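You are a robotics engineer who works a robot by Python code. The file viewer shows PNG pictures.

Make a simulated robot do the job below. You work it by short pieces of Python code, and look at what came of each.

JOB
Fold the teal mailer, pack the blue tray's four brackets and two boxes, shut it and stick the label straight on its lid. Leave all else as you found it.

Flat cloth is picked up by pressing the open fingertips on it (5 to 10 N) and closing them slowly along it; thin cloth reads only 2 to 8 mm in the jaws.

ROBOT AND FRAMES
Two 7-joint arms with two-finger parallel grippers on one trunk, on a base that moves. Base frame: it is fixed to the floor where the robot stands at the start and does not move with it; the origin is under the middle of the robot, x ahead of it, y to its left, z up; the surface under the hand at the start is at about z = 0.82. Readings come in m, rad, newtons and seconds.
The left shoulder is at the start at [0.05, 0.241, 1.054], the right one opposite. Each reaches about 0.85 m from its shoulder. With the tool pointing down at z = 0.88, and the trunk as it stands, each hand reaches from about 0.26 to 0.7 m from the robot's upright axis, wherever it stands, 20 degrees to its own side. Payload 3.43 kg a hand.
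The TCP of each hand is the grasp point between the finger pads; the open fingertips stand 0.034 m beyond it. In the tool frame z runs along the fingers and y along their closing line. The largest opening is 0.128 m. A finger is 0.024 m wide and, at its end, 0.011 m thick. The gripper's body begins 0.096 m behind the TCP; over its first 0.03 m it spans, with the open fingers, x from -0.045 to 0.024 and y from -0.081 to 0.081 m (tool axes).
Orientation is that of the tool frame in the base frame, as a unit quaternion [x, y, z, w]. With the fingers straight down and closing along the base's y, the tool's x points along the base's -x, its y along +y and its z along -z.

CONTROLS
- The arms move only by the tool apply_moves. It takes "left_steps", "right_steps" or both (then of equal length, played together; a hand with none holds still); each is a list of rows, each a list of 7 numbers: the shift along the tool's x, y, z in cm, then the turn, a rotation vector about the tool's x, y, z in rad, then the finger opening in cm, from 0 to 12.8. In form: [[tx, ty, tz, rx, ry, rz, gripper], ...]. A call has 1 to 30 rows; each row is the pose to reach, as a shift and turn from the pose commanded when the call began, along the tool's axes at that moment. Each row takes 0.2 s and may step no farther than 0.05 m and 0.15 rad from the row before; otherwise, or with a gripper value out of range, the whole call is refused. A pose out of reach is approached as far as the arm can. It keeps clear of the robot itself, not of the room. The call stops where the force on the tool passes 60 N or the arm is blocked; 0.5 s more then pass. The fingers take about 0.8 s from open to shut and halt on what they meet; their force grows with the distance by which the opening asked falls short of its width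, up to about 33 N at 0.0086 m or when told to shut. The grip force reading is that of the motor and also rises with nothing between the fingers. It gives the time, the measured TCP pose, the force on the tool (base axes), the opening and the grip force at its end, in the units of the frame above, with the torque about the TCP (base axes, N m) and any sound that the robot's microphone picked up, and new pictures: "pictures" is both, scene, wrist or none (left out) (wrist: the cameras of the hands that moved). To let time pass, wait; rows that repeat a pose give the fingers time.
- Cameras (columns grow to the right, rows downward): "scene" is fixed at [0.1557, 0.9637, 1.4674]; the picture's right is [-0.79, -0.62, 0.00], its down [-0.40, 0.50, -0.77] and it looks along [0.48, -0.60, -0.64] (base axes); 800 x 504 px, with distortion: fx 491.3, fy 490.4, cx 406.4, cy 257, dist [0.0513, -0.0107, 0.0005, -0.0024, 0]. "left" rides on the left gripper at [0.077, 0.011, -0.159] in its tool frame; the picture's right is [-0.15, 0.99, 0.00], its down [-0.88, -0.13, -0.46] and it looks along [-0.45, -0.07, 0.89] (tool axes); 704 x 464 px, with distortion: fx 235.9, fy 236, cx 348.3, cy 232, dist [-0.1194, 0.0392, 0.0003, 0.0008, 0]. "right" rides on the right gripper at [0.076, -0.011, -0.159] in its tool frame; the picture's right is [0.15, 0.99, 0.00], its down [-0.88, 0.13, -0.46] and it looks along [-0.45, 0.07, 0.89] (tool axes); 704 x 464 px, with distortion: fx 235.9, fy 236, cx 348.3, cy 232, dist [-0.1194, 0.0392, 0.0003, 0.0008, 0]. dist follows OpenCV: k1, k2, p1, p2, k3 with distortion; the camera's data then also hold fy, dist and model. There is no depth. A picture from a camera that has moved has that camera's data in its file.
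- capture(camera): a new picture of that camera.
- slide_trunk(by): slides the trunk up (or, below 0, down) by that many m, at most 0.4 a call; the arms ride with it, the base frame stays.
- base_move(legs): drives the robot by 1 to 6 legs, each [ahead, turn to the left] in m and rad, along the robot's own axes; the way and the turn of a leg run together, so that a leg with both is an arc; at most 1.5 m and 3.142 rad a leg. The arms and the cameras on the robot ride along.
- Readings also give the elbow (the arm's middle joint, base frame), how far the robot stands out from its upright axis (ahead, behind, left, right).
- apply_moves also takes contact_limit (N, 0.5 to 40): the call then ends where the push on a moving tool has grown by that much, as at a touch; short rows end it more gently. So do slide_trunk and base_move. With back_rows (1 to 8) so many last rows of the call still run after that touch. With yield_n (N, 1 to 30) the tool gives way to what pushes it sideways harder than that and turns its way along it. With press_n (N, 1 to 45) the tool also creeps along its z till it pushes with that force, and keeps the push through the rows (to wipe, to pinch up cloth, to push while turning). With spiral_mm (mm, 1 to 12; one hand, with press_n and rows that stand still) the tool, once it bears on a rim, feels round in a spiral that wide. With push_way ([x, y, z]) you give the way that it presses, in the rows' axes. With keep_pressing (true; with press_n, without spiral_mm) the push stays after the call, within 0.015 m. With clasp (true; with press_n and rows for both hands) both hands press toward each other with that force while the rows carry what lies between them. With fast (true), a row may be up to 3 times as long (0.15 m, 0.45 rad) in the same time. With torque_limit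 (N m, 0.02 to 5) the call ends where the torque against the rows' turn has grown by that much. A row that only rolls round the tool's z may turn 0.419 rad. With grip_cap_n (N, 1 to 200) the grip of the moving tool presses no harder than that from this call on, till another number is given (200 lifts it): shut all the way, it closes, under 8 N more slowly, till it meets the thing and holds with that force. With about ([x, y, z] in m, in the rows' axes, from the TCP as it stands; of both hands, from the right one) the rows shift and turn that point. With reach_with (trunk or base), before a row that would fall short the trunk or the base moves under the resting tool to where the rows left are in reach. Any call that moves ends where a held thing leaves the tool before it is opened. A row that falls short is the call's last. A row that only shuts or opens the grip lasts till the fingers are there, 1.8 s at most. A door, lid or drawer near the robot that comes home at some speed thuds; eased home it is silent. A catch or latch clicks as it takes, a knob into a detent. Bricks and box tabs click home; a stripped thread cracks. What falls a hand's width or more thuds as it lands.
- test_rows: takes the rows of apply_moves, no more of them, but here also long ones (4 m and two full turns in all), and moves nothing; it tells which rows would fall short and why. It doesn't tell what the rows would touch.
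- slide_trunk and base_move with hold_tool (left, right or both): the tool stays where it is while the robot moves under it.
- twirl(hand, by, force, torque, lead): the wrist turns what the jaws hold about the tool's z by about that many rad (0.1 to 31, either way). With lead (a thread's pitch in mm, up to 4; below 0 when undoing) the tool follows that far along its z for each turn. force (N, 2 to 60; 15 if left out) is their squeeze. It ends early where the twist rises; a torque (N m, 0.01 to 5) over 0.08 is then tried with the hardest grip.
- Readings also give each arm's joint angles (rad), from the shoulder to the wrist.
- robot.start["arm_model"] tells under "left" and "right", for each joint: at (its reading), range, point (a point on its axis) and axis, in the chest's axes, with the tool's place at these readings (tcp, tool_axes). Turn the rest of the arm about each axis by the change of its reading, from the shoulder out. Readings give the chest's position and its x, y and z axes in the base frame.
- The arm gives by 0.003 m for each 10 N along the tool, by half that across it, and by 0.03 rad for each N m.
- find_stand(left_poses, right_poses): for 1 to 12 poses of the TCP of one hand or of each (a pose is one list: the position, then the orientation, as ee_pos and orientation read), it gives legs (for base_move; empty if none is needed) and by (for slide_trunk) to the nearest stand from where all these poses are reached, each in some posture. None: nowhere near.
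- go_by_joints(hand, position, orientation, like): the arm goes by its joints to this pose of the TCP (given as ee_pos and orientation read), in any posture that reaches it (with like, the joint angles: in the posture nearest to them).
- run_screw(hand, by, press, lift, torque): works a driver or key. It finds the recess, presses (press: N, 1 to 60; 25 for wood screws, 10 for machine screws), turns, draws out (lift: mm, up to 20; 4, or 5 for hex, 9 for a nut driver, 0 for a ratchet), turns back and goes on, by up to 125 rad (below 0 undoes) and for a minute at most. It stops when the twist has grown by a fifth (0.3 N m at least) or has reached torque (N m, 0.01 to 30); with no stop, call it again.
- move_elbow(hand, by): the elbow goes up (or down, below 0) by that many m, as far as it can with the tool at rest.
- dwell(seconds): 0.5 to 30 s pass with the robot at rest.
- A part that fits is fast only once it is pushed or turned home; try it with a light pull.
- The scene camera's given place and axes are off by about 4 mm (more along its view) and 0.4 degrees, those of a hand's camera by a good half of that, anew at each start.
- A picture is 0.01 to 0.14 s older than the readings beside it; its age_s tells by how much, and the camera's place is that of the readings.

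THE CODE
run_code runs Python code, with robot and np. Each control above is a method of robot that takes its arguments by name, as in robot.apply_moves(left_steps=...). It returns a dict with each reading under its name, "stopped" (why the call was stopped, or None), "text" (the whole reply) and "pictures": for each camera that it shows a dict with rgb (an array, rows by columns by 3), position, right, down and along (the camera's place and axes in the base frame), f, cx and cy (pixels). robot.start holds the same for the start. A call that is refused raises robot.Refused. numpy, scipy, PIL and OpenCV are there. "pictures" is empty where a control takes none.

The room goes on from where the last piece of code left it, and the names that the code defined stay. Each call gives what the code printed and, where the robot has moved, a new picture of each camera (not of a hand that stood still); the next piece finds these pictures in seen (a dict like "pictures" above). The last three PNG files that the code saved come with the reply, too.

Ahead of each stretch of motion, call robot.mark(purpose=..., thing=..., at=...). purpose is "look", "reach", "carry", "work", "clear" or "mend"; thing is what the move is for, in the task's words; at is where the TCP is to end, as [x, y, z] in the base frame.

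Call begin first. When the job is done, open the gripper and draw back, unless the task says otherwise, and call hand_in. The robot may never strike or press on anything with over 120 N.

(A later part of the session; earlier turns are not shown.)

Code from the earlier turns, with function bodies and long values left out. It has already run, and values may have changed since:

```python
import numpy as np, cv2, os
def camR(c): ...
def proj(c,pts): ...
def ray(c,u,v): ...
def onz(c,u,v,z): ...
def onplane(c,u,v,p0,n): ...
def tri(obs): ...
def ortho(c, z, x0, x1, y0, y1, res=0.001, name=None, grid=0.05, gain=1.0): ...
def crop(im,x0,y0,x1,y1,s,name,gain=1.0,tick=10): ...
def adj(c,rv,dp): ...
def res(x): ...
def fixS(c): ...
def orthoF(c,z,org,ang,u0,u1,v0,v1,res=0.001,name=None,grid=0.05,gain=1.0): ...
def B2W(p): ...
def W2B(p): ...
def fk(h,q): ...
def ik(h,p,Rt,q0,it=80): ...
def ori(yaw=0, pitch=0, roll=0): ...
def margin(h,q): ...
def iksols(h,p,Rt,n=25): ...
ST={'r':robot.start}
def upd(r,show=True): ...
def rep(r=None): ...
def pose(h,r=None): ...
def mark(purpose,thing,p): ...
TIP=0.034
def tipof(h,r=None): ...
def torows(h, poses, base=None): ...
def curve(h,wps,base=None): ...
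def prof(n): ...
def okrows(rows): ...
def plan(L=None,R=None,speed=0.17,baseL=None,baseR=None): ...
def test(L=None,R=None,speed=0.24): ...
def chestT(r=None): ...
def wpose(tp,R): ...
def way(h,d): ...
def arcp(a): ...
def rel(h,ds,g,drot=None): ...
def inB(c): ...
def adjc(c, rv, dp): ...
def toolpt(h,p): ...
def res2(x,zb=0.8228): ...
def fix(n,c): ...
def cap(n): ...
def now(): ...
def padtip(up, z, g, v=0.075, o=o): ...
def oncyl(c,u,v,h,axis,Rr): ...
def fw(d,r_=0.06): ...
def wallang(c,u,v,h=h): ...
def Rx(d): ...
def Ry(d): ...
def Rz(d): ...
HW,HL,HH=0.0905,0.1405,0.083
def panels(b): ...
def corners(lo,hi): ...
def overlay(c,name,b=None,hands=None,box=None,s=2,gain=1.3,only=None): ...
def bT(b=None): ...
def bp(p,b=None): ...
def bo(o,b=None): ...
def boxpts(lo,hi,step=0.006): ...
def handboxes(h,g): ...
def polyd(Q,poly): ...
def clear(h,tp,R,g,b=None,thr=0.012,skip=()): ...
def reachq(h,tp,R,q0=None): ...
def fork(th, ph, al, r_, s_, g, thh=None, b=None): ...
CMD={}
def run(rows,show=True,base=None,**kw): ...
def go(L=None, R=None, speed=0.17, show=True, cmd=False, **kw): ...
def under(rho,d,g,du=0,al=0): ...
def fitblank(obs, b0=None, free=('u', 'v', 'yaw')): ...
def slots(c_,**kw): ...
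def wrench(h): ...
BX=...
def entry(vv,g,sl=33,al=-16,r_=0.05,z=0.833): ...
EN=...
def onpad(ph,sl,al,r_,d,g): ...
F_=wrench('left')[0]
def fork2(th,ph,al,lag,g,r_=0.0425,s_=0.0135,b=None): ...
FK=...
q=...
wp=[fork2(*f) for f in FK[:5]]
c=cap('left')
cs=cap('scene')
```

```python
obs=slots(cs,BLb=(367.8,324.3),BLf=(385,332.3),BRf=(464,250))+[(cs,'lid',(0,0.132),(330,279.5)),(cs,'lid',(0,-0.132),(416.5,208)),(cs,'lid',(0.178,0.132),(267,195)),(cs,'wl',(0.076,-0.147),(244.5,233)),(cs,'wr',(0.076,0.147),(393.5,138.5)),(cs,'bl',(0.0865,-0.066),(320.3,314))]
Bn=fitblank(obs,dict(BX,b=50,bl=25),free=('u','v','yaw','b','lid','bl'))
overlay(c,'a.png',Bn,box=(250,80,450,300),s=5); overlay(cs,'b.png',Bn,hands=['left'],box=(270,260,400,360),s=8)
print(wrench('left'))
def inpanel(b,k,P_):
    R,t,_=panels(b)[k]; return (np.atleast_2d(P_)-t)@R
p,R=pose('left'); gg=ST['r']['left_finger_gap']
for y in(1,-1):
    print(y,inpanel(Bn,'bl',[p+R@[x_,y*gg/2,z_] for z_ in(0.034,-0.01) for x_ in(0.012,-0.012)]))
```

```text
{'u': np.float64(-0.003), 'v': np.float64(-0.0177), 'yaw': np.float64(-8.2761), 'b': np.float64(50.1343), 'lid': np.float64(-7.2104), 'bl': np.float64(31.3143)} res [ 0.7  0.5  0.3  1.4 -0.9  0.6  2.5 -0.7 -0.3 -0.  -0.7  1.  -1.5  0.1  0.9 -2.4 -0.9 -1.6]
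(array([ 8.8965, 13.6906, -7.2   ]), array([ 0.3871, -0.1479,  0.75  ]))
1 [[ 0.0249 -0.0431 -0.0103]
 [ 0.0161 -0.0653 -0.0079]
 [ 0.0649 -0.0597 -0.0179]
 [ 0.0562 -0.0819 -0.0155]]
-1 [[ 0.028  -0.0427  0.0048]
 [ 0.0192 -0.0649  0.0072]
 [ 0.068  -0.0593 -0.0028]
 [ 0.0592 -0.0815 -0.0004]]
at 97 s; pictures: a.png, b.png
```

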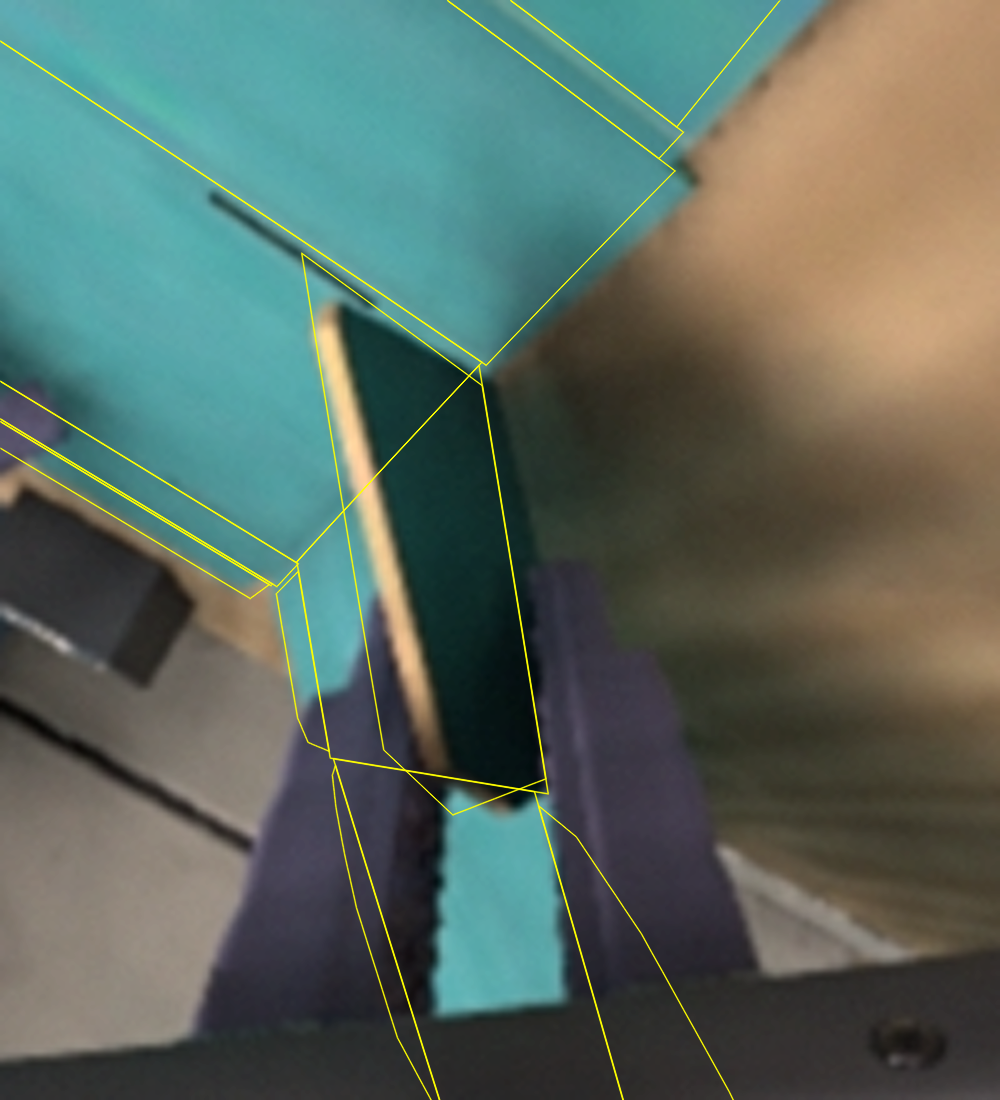

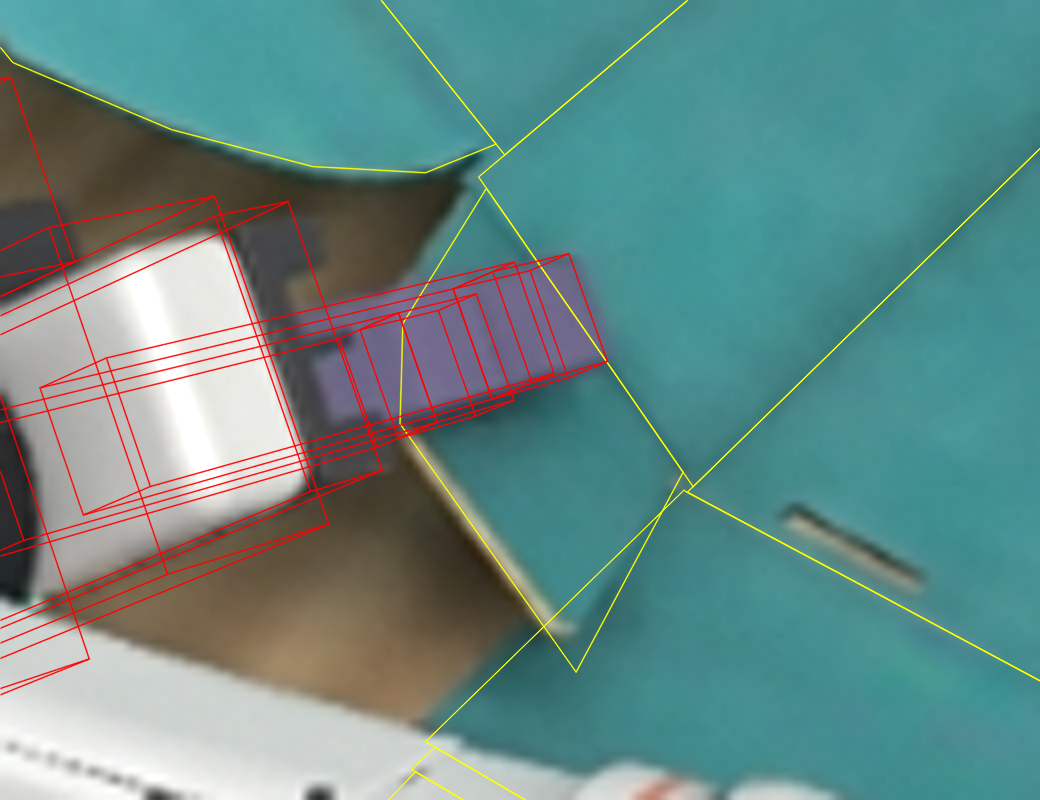

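```python
BX=dict(Bn,u=-0.002,v=-0.016,yaw=-8.1)
def fork3(th,ph,al,lag,g,r_=0.065,s_=0.017,b=None):
    tp,R,_=fork(th,ph,al,r_,s_,g,th-lag,b or BX)
    return (tp+0.012*R[:,0],R,g)
FK=[(62,17,23,6,0.014),(75,10,26,4,0.014),(88,3,30,3,0.014),(100,0,32,3,0.014),(120,0,33,3,0.014),(135,-4,33,3,0.014),(145,-8,33,3,0.014)]
print(CMD['left'][0]+TIP*CMD['left'][1][:,2],tipof('left'),fork3(*FK[0])[0])
q=None
for f in FK:
    tp,R,g_=fork3(*f); q,e=reachq('left',tp,R,q)
    th=f[0]; b=dict(BX,b=th,bl=f[1],lid=0 if th<=122 else 122-th)
    print(f,round(e,4),np.round(q,2),clear('left',tp,R,g_,b,skip=('bl','b'),thr=0.015))
wp=[fork3(*f) for f in FK[:4]]
mark('work','teal mailer back wall',wp[-1][0]-TIP*wp[-1][1][:,2])
go(L=wp,speed=0.09,cmd=True)
c=cap('left'); cs=cap('scene'); overlay(cs,'b.png',dict(BX,b=95,bl=5,lid=0),box=(200,40,540,420),s=3)
print(wrench('left'))
```

```text
[0.1271 0.1144 0.8723] [0.1361 0.1238 0.871 ] [0.1258 0.1275 0.8767]
(62, 17, 23, 6, 0.014) 0.0002 [ 1.36  0.39 -0.97  0.46  2.1  -1.71 -0.94] []
(75, 10, 26, 4, 0.014) 0.0001 [ 1.31  0.45 -0.94  0.6   2.1  -1.69 -1.17] []
(88, 3, 30, 3, 0.014) 0.0 [ 1.28  0.5  -0.92  0.73  2.07 -1.66 -1.38] []
(100, 0, 32, 3, 0.014) 0.0001 [ 1.2   0.61 -0.89  0.98  2.06 -1.55 -1.48] []
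(120, 0, 33, 3, 0.014) 0.0 [ 0.98  0.81 -0.79  1.38  2.04 -1.26 -1.66] []
(135, -4, 33, 3, 0.014) 0.0001 [ 0.85  0.87 -0.72  1.51  2.04 -1.14 -1.91] []
(145, -8, 33, 3, 0.014) 0.0 [ 0.78  0.89 -0.68  1.57  2.02 -1.08 -2.09] [('tip-1', 'table', 14), ('tip-1', 'sl', 11)]
t 100.4 stopped: None
 l tcp[0.1024 0.1697 0.8925] tip[0.101  0.141  0.8743] z[-0.041 -0.844 -0.535] y[ 0.985 -0.123  0.118] F[ 5.7  7.3 -7.7] gap 0.0152 gf 5.9 q[ 1.22  0.63 -0.94  0.97  2.09 -1.53 -1.48]
 r tcp[-0.0627 -0.048   0.8583] tip[-0.0455 -0.0449  0.8291] z[ 0.505  0.09  -0.858] y[-0.178  0.984 -0.001] F[-3.7 -7.5 32.4] gap 0.1276 gf 0.2 q[ 1.79  0.48 -1.76  2.25 -2.02  1.4  -1.48]
 >> left joints allow a turn about the tool's z of: [1.571, -4.712]
(array([ 5.734 ,  7.3267, -7.7   ]), array([ 0.2364, -0.0425,  0.41  ]))
at 100 s; pictures: scene, left, b.png
```

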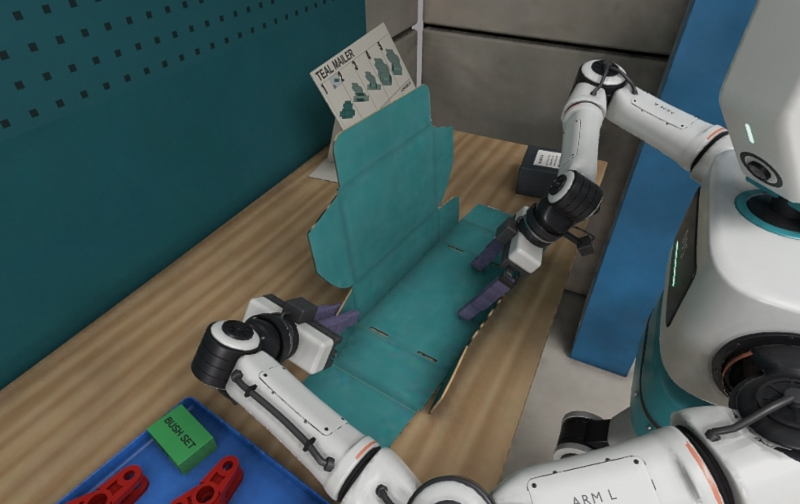

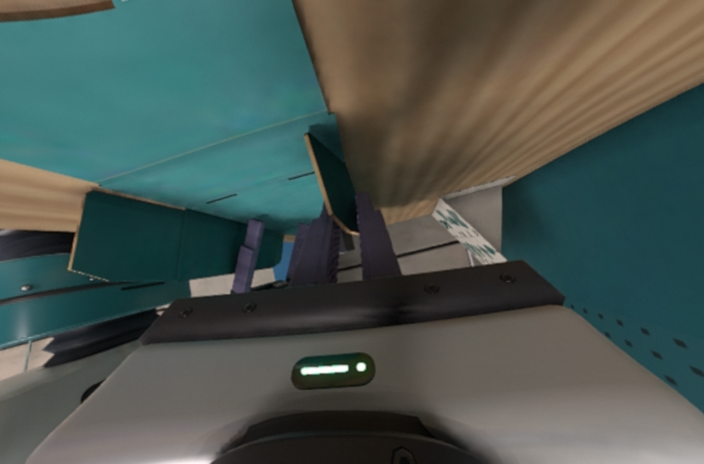

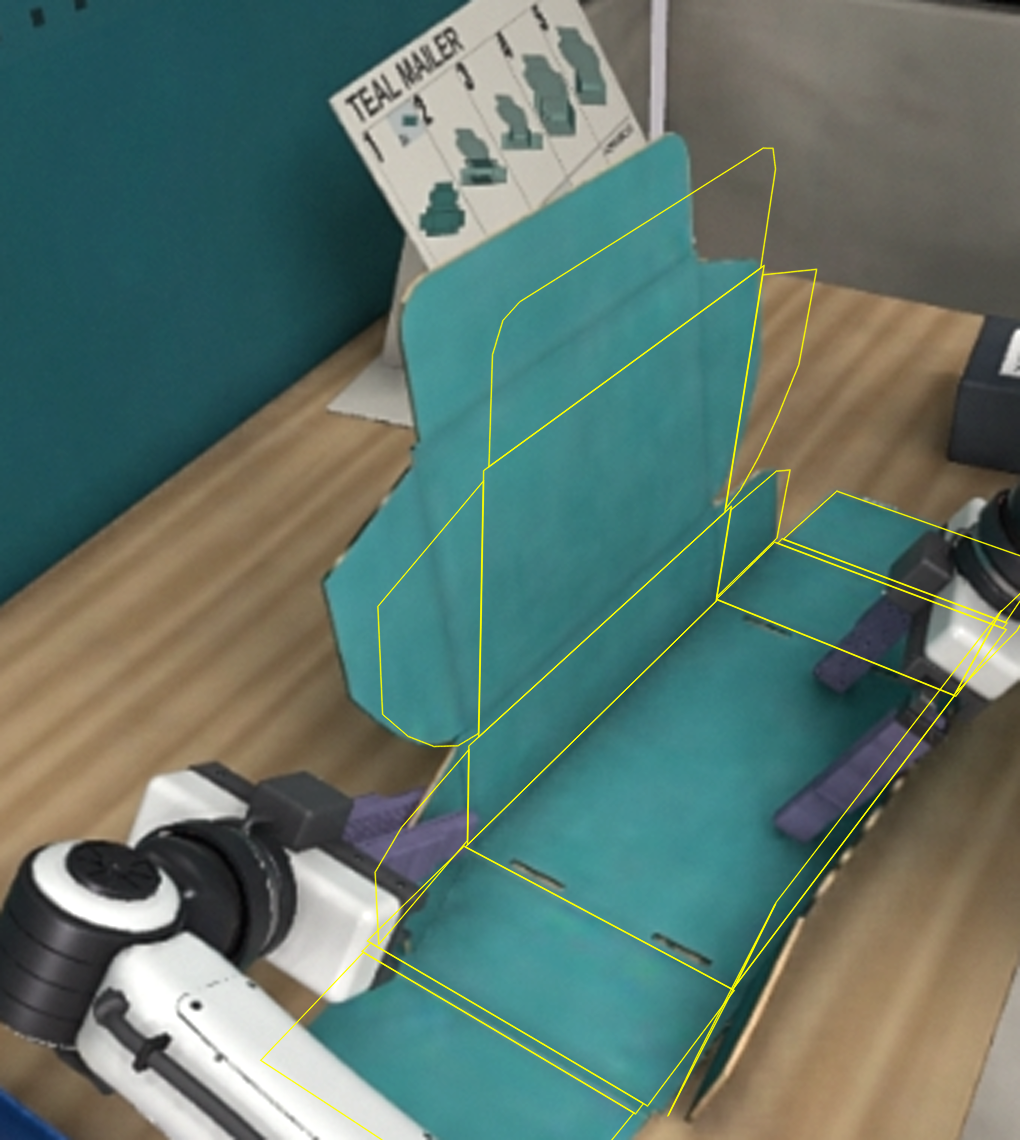

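```python
crop(cs['rgb'],300,180,500,380,6,'a.png',1.4)
obs=slots(cs,BLb=(370,326.7),BLf=(387.7,335),FLb=(417,351.3),FLf=(436.7,360.3),BRb=(447.3,245.3),BRf=(463.3,250.5))
B1=fitblank(obs)
obs=[(cs,'lid',(0,-0.132),(438,207)),(cs,'lid',(0.178,0.132),(337.5,188)),(cs,'wl',(0.076,-0.147),(307.3,233.5)),(cs,'wr',(0.076,0.147),(453.5,127.5)),(cs,'lid',(0,0.132),(352,287))]
B1=fitblank(obs,dict(B1,b=85,lid=-5),free=('b','lid'))
B1=fitblank([(c,'bl',(0.0865,-0.008),(307,136))],B1,free=('bl',))
p,R=pose('left'); gg=ST['r']['left_finger_gap']
for y in(1,-1):
    print(y,inpanel(B1,'bl',[p+R@[x_,y*gg/2,z_] for z_ in(0.034,-0.01) for x_ in(0.012,-0.012)]))
overlay(c,'b.png',B1,box=(150,40,450,300),s=4)
```

```text
{'u': np.float64(-0.0055), 'v': np.float64(-0.0168), 'yaw': np.float64(-7.1903)} res [ 0.3  0.  -0.3  0.4  0.3 -0.6 -0.2  0.2  0.4 -0.4 -0.4  0.4]
{'b': np.float64(86.2555), 'lid': np.float64(-1.736)} res [-2.   1.3  0.9  0.9 -0.5 -0.2 -0.3 -3.5  3.3 -3.6]
{'bl': np.float64(13.2475)} res [1.2 2.5]
1 [[ 0.0346 -0.0424 -0.0096]
 [ 0.0228 -0.0622 -0.003 ]
 [ 0.0717 -0.0657 -0.0138]
 [ 0.0599 -0.0855 -0.0073]]
-1 [[ 0.038  -0.0396  0.005 ]
 [ 0.0262 -0.0595  0.0115]
 [ 0.0751 -0.0629  0.0007]
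 [ 0.0633 -0.0828  0.0073]]
at 100 s; pictures: a.png, b.png
```

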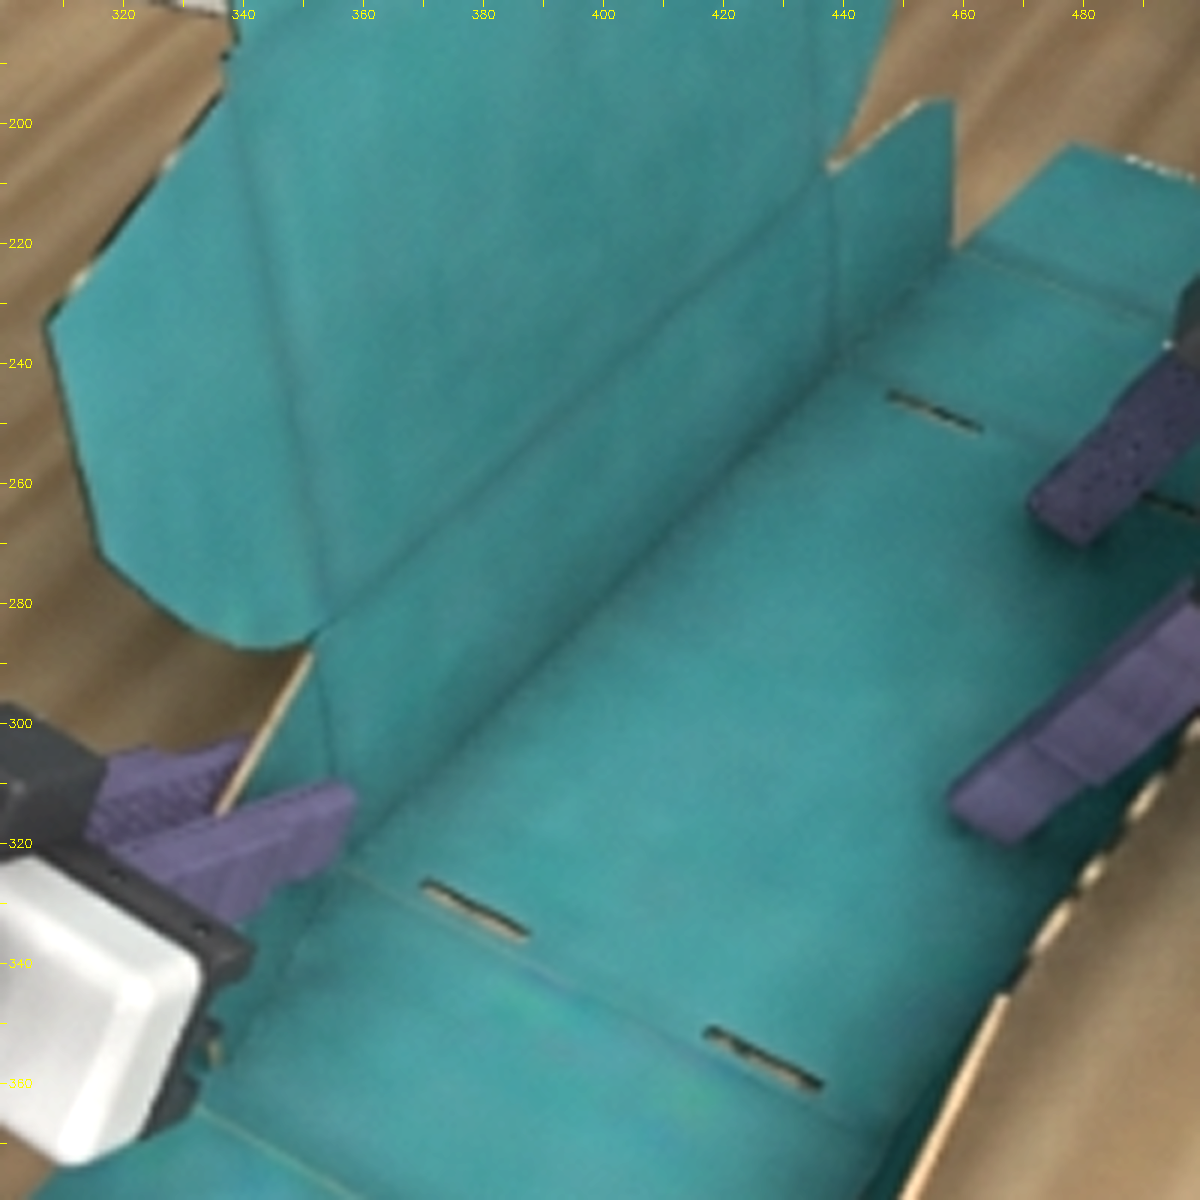

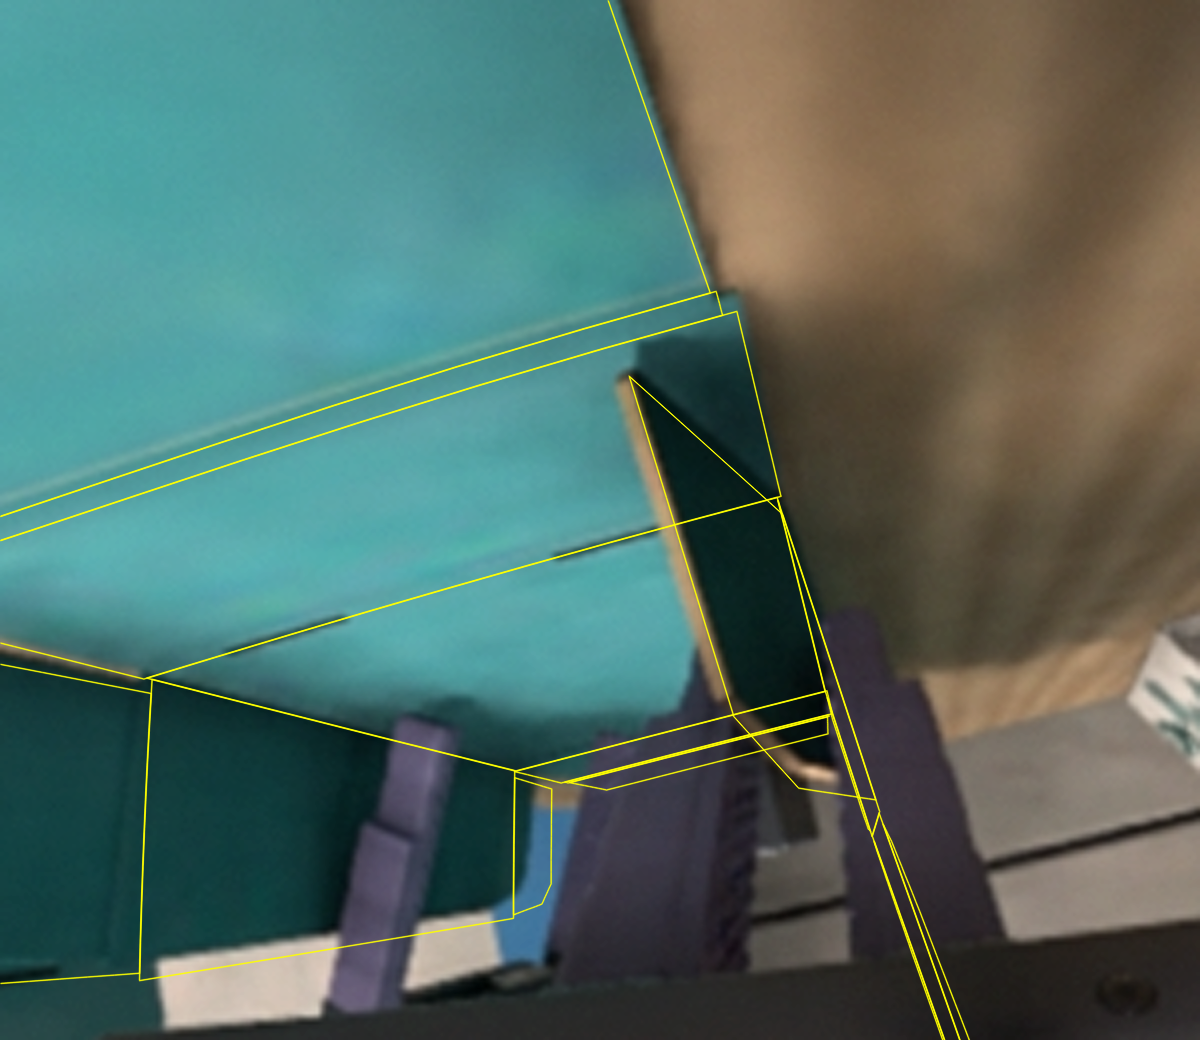

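```python
BX=dict(B1)
print(CMD['left'][0]+TIP*CMD['left'][1][:,2],fork3(97,0,32,3,0.014,0.065,0.017)[0])
wp=[fork3(108,0,32,6,0.015,0.059,0.023),fork3(130,0,33,9,0.016,0.057,0.026)]
mark('work','teal mailer back wall',fork3(148,-3,33,10,0.016,0.057,0.026)[0]-TIP*wp[-1][1][:,2])
go(L=wp,speed=0.08,cmd=True)
c=cap('left'); cs=cap('scene'); overlay(cs,'b.png',dict(BX,b=119,bl=2,lid=0),box=(280,60,560,400),s=3)
print(wrench('left'))
```

```text
[0.0968 0.1355 0.8766] [0.0936 0.1358 0.8772]
t 102.4 stopped: None
 l tcp[0.0651 0.1762 0.8781] tip[0.0713 0.1466 0.8626] z[ 0.183 -0.87  -0.457] y[ 0.846 -0.098  0.525] F[ 4.4 -2.5  5.7] gap 0.0167 gf 3.8 q[ 0.9   0.88 -0.78  1.46  2.08 -1.17 -1.74]
 r tcp[-0.0637 -0.049   0.8593] tip[-0.0466 -0.0455  0.8301] z[ 0.503  0.103 -0.858] y[-0.187  0.982  0.009] F[-4.5 -6.2 32.6] gap 0.1276 gf 0.1 q[ 1.79  0.49 -1.76  2.25 -2.02  1.4  -1.49]
 >> left joints allow a turn about the tool's z of: [1.222, -5.061]
(array([ 4.3579, -2.5098,  5.7   ]), array([-0.2267, -0.0518,  0.14  ]))
at 102 s; pictures: scene, left, b.png
```

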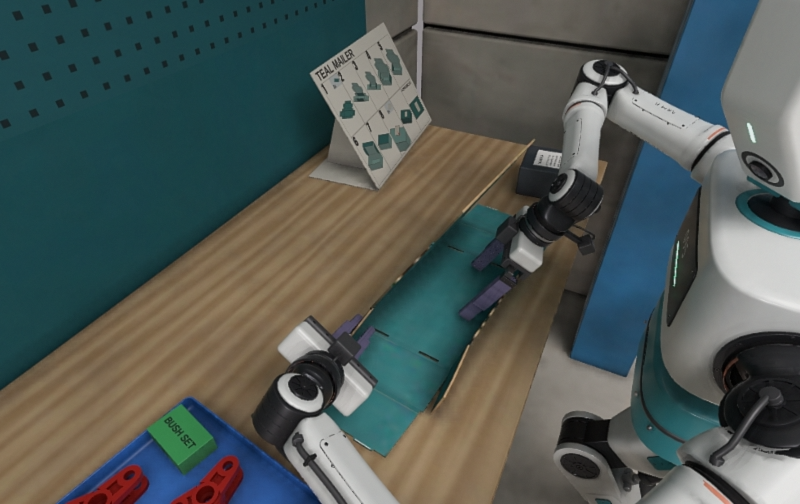

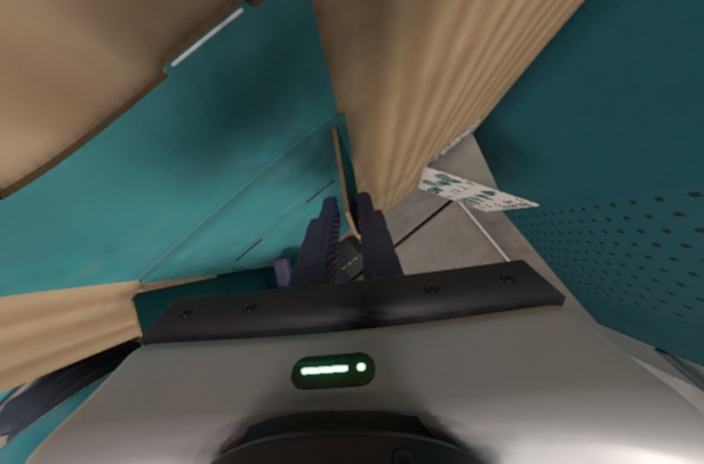

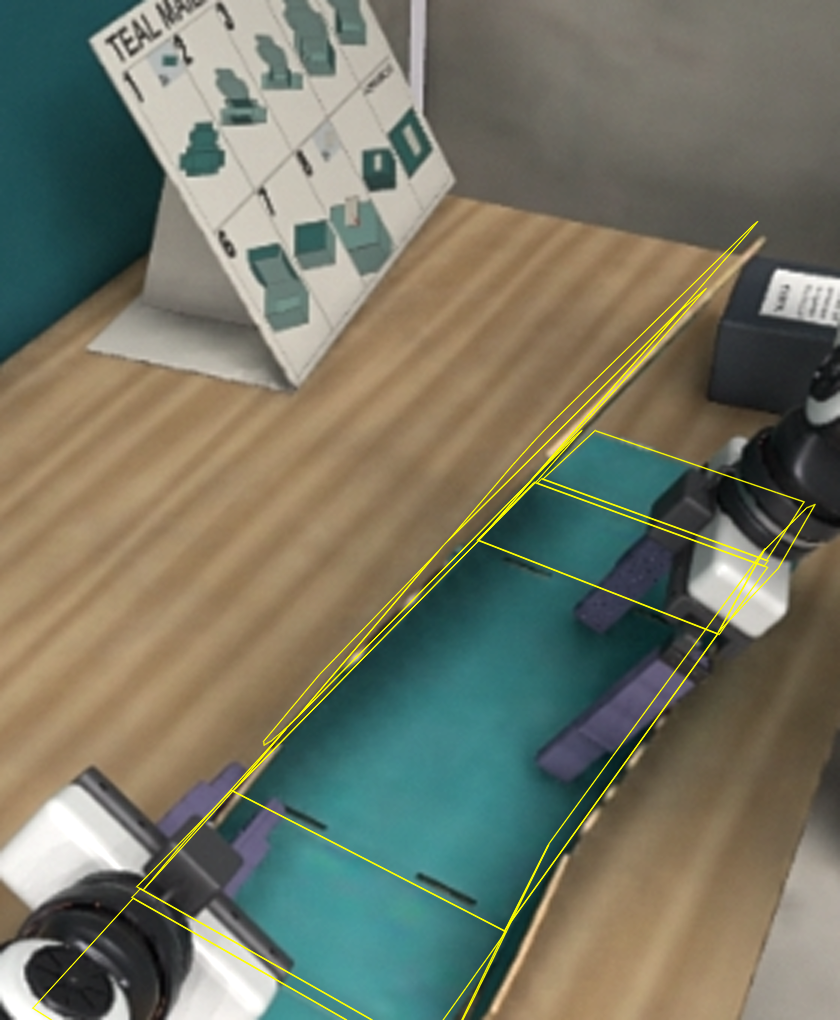

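```python
wp=[fork3(140,-2,33,10,0.017,0.058,0.025),fork3(150,-4,33,13,0.018,0.059,0.025)]
print([clear('left',*w,dict(BX,b=140,bl=-5,lid=-18),skip=('bl','b')) for w in wp])
go(L=wp,speed=0.05,cmd=True)
c=cap('left'); cs=cap('scene'); overlay(cs,'b.png',dict(BX,b=137,bl=-2,lid=-14),box=(280,60,580,400),s=3)
overlay(c,'a.png',dict(BX,b=137,bl=-2,lid=-14),box=(150,40,450,300),s=4)
print(wrench('left'))
```

```text
[[('tip-1', 'table', 10), ('tip-1', 'sl', 7), ('cam', 'tray', 8)], [('tip-1', 'table', 2), ('tip-1', 'sl', 0), ('fin-1', 'table', 9), ('fin-1', 'sl', 6), ('cam', 'tray', 6)]]
t 104.8 stopped: None
 l tcp[0.0548 0.1784 0.8657] tip[0.0639 0.1486 0.8521] z[ 0.266 -0.878 -0.399] y[ 0.66  -0.136  0.739] F[ 7.2 -3.2  6. ] gap 0.0192 gf 5.3 q[ 0.75  0.94 -0.71  1.58  2.1  -1.01 -2.04]
 r tcp[-0.0633 -0.0484  0.8574] tip[-0.0462 -0.0451  0.8282] z[ 0.503  0.095 -0.859] y[-0.188  0.982 -0.002] F[-4.1 -4.3 31.7] gap 0.1276 gf 0.1 q[ 1.79  0.48 -1.76  2.25 -2.02  1.4  -1.49]
 >> left joints allow a turn about the tool's z of: [1.047, -5.411]
(array([ 7.1664, -3.2392,  6.    ]), array([-0.2072, -0.0562,  0.25  ]))
at 105 s; pictures: scene, left, b.png, a.png
```

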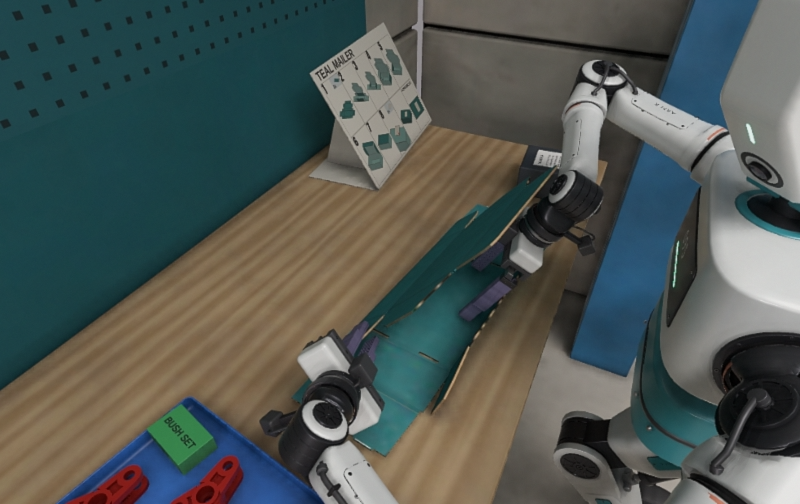

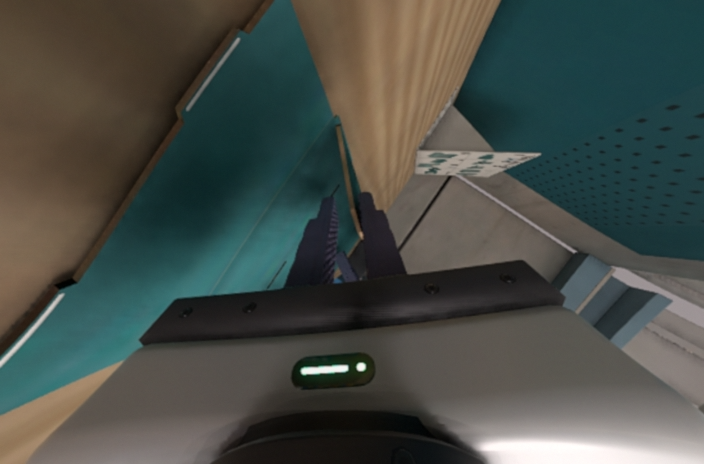

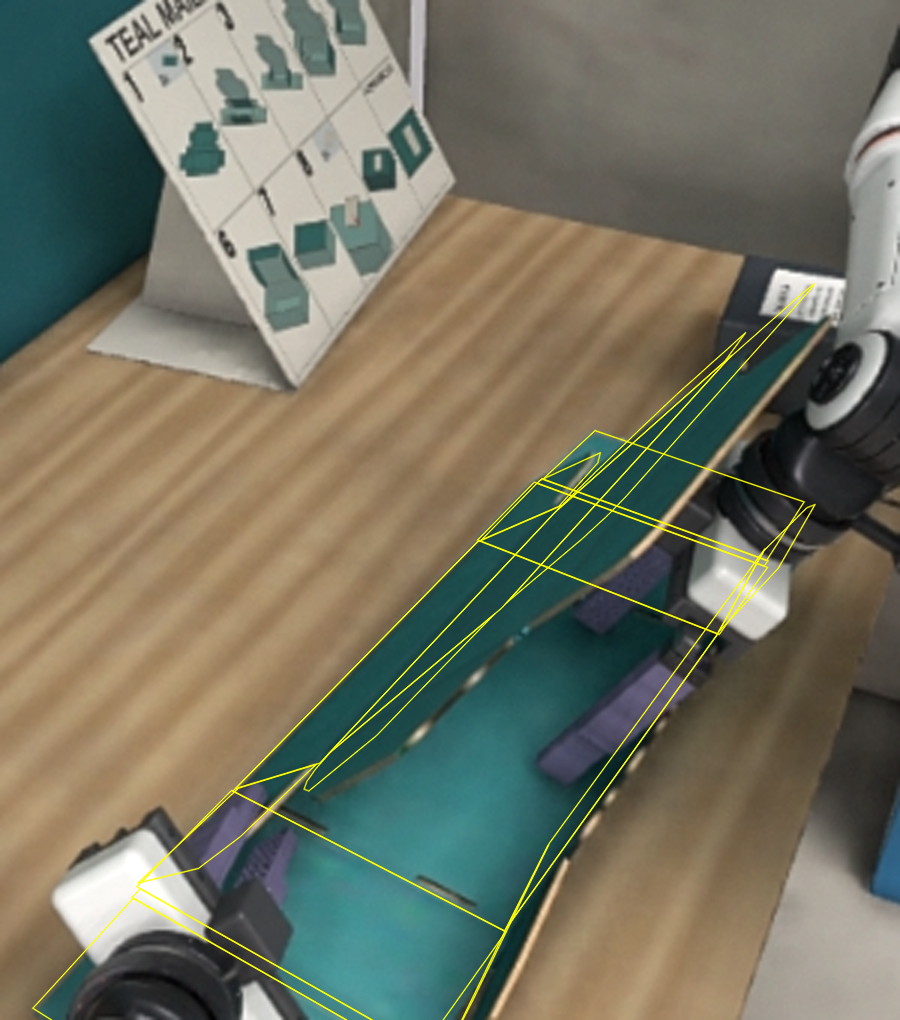

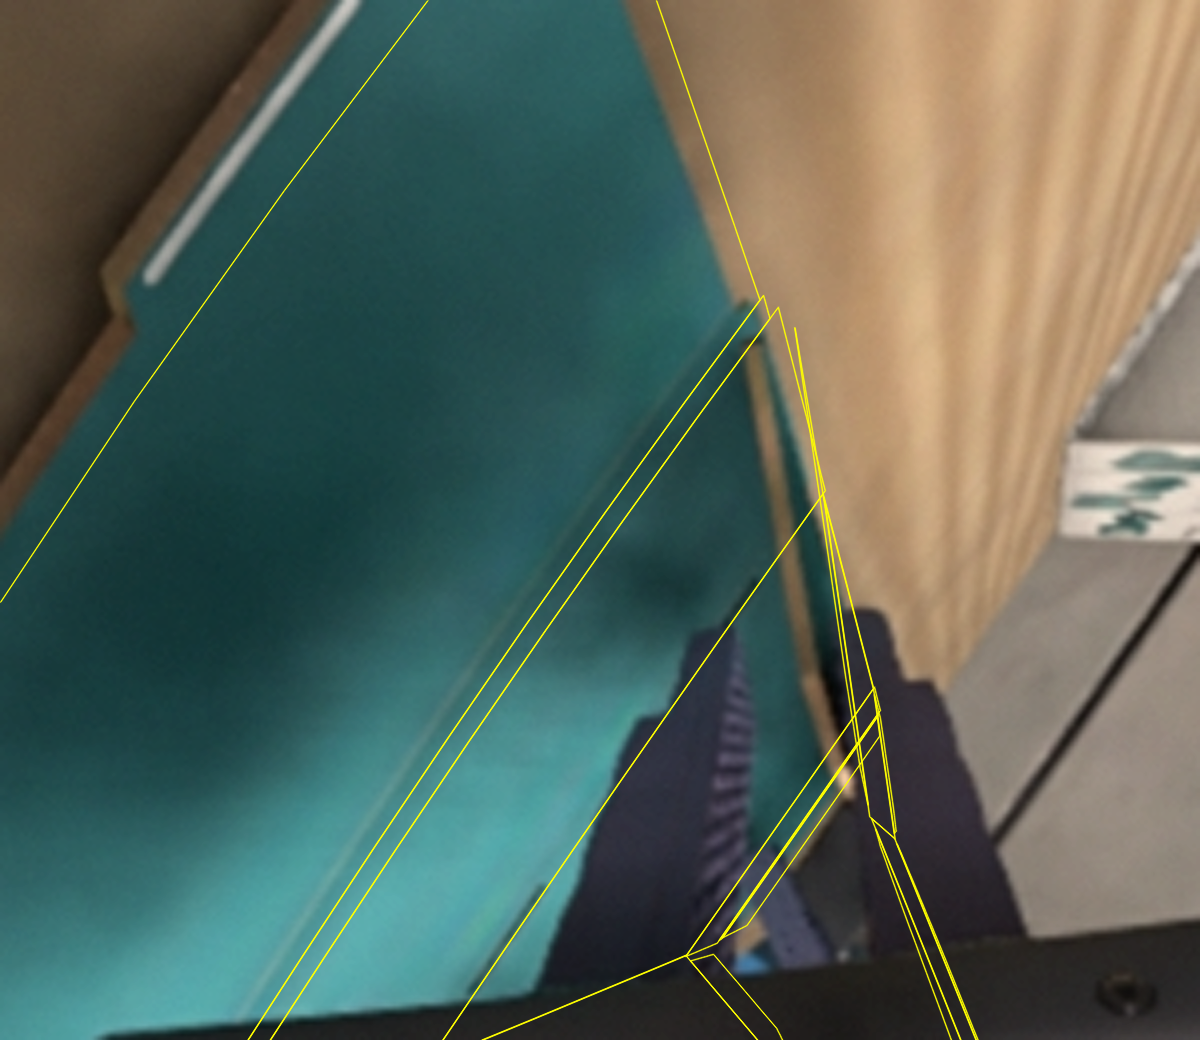

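```python
w=fork3(158,-4,35,18,0.0125,0.06,0.025)
print(clear('left',*w,dict(BX,b=144,bl=-2,lid=-14),skip=('bl','b'),thr=0.02))
go(L=[w],speed=0.03,cmd=True)
upd(robot.dwell(seconds=2))
c=cap('left'); cs=cap('scene'); overlay(cs,'b.png',dict(BX,b=143,bl=-2,lid=-12),box=(300,140,580,400),s=4)
print(wrench('left'))
```

```text
[('tip+1', 'table', 18), ('tip+1', 'sl', 15), ('tip-1', 'table', 0), ('tip-1', 'sl', 0), ('fin-1', 'table', 6), ('fin-1', 'sl', 3), ('fin-1', 'stl', 14), ('fin-1', 'tl', 17), ('rail', 'table', 13), ('rail', 'tl', 10), ('house', 'table', 18), ('house', 'tl', 15), ('cam', 'tray', 6)]
t 106.1 stopped: None
 l tcp[0.0519 0.1781 0.8654] tip[0.0626 0.1486 0.8523] z[ 0.315 -0.867 -0.386] y[ 0.617 -0.123  0.777] F[10.8 -1.6 12.9] gap 0.0155 gf 8.6 q[ 0.7   0.97 -0.69  1.65  2.09 -0.94 -2.07]
 r tcp[-0.0637 -0.0482  0.8574] tip[-0.0465 -0.0448  0.8282] z[ 0.504  0.1   -0.858] y[-0.193  0.981  0.   ] F[-5.1 -4.1 30.2] gap 0.1276 gf 0.0 q[ 1.79  0.48 -1.76  2.25 -2.02  1.4  -1.49]
 >> left joints allow a turn about the tool's z of: [1.047, -5.585]
t 108.1 stopped: None
 l tcp[0.0518 0.1781 0.8654] tip[0.0625 0.1486 0.8523] z[ 0.315 -0.867 -0.386] y[ 0.617 -0.123  0.777] F[ 9.9 -1.2 12.1] gap 0.0155 gf 7.9 q[ 0.7   0.97 -0.69  1.65  2.08 -0.94 -2.06]
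 r tcp[-0.0637 -0.0482  0.8574] tip[-0.0465 -0.0448  0.8282] z[ 0.504  0.1   -0.858] y[-0.193  0.981  0.   ] F[-5.5 -5.1 30.3] gap 0.1276 gf 0.1 q[ 1.79  0.48 -1.76  2.25 -2.02  1.4  -1.49]
(array([ 9.88 , -1.181, 12.1  ]), array([-0.283 ,  0.0632,  0.23  ]))
at 108 s; pictures: scene, left, b.png
```

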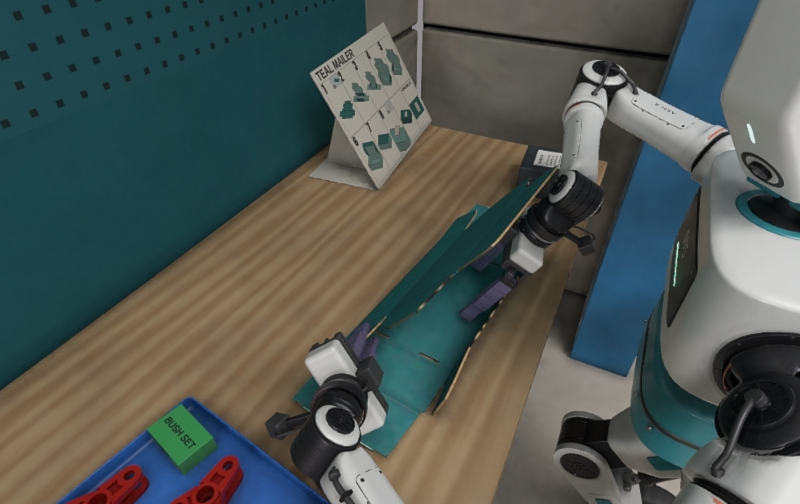

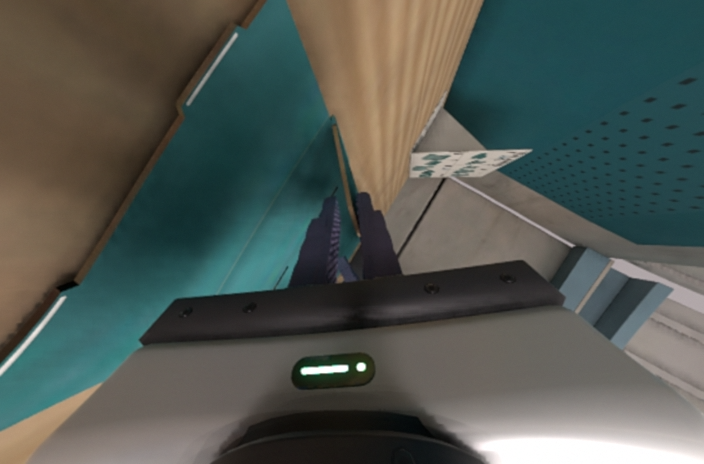

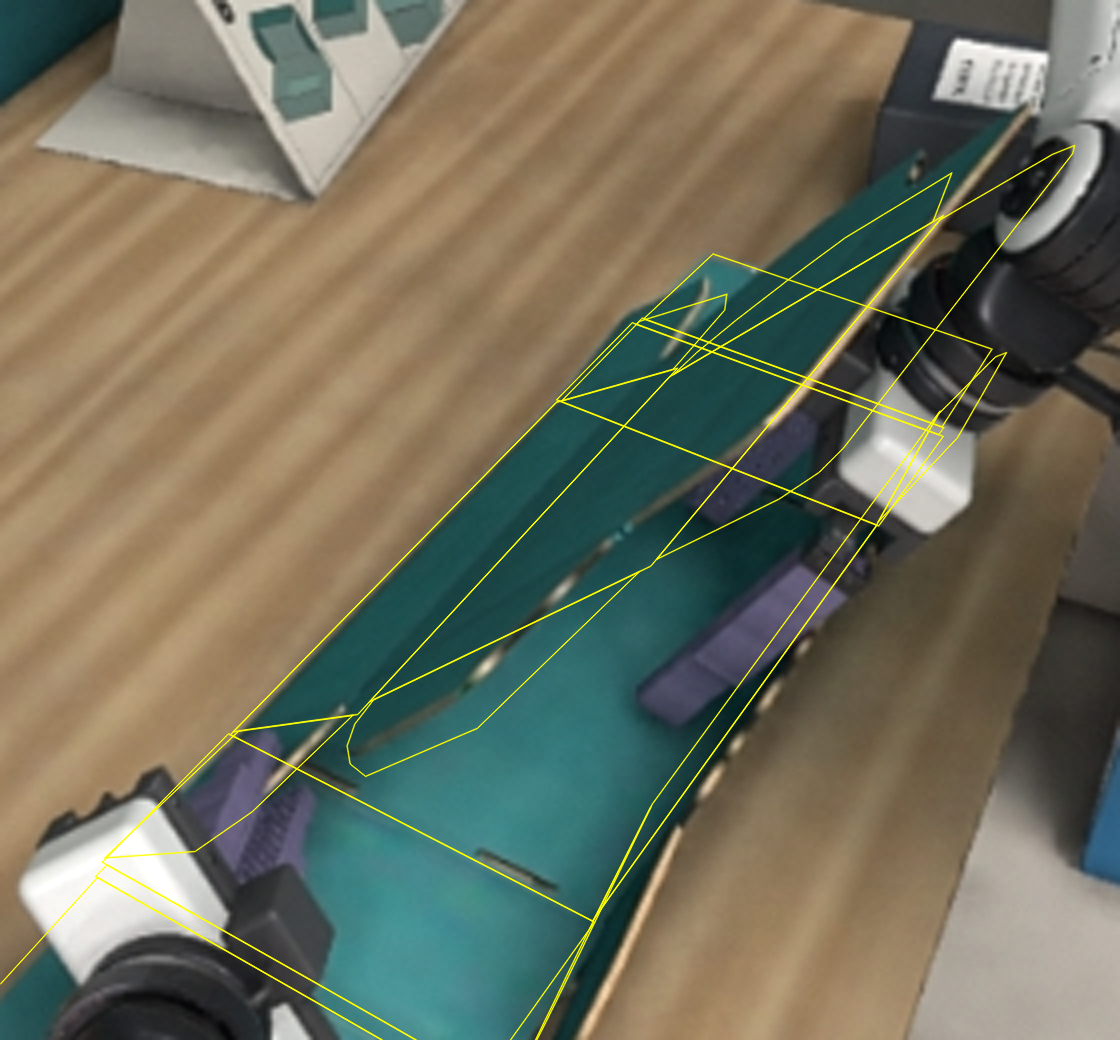

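```python
wp=[fork3(135,-2,33,8,0.016,0.058,0.026),fork3(105,2,32,4,0.018,0.057,0.028),fork3(80,6,28,-2,0.03,0.056,0.032),fork3(62,8,24,-14,0.05,0.056,0.05)]
q=None
for w in wp:
    q,e=reachq('left',w[0],w[1],q); print(round(e,4),np.round(q,2),clear('left',*w))
tp,R,_=wp[-1]; wp.append((tp-0.05*R[:,2]+[0,0,0.005],R,0.05))
q,e=reachq('left',wp[-1][0],R,q); print(e,q,clear('left',*wp[-1],dict(BX,b=63,bl=10,lid=-8)))
```

```text
0.0001 [ 0.87  0.9  -0.78  1.49  2.09 -1.13 -1.86] [('cam', 'tray', 11)]
0.0 [ 1.12  0.74 -0.9   1.16  2.11 -1.41 -1.49] []
0.0 [ 1.23  0.6  -0.96  0.83  2.16 -1.6  -1.31] [('cam', 'tray', 6)]
0.0 [ 1.24  0.57 -0.96  0.69  2.2  -1.66 -1.29] [('cam', 'tray', 0)]
4.73947639954971e-05 [ 1.3527  0.5421 -0.9689  0.4618  2.181  -1.8132 -1.3709] []
at 108 s; pictures: none, as the robot has not moved
```

```python
wp=[fork3(135,-2,33,8,0.016,0.058,0.026),fork3(105,2,33,4,0.018,0.057,0.028),fork3(80,9,31,0,0.03,0.057,0.032),fork3(63,17,28,-5,0.045,0.058,0.048)]
tp,R,_=wp[-1]; wp.append((tp-0.05*R[:,2]+[0,0,0.003],R,0.045))
q=None
for w in wp:
    q,e=reachq('left',w[0],w[1],q); print(round(e,4),np.round(q,2),clear('left',*w,thr=0.02))
mark('clear','teal mailer back wall',wp[-1][0]-TIP*R[:,2])
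go(L=wp,speed=0.13,cmd=True)
c=cap('left'); cs=cap('scene'); overlay(cs,'b.png',dict(BX,b=63,bl=10,lid=-8),box=(220,60,540,400),s=3.5)
```

```text
0.0001 [ 0.87  0.9  -0.78  1.49  2.09 -1.13 -1.86] [('tip-1', 'table', 15), ('cam', 'tray', 11)]
0.0001 [ 1.13  0.74 -0.91  1.17  2.09 -1.41 -1.48] []
0.0 [ 1.24  0.63 -0.98  0.93  2.13 -1.55 -1.19] []
0.0 [ 1.25  0.66 -1.    0.94  2.15 -1.54 -0.95] []
0.0001 [ 1.33  0.68 -0.99  0.82  2.16 -1.67 -0.98] []
t 113.0 stopped: None
 l tcp[0.1035 0.2285 0.9263] tip[0.1021 0.1999 0.9081] z[-0.042 -0.844 -0.535] y[ 0.917  0.18  -0.356] F[0.6 0.9 0.1] gap 0.0446 gf 0.1 q[ 1.32  0.67 -0.97  0.82  2.14 -1.67 -0.98]
 r tcp[-0.0637 -0.0481  0.8574] tip[-0.0465 -0.0447  0.8282] z[ 0.504  0.1   -0.858] y[-0.193  0.981  0.   ] F[-3.8 -4.7 31.9] gap 0.1276 gf 0.0 q[ 1.79  0.48 -1.76  2.25 -2.02  1.4  -1.49]
 >> left joints allow a turn about the tool's z of: [2.094, -4.189]
at 113 s; pictures: scene, left, b.png
```

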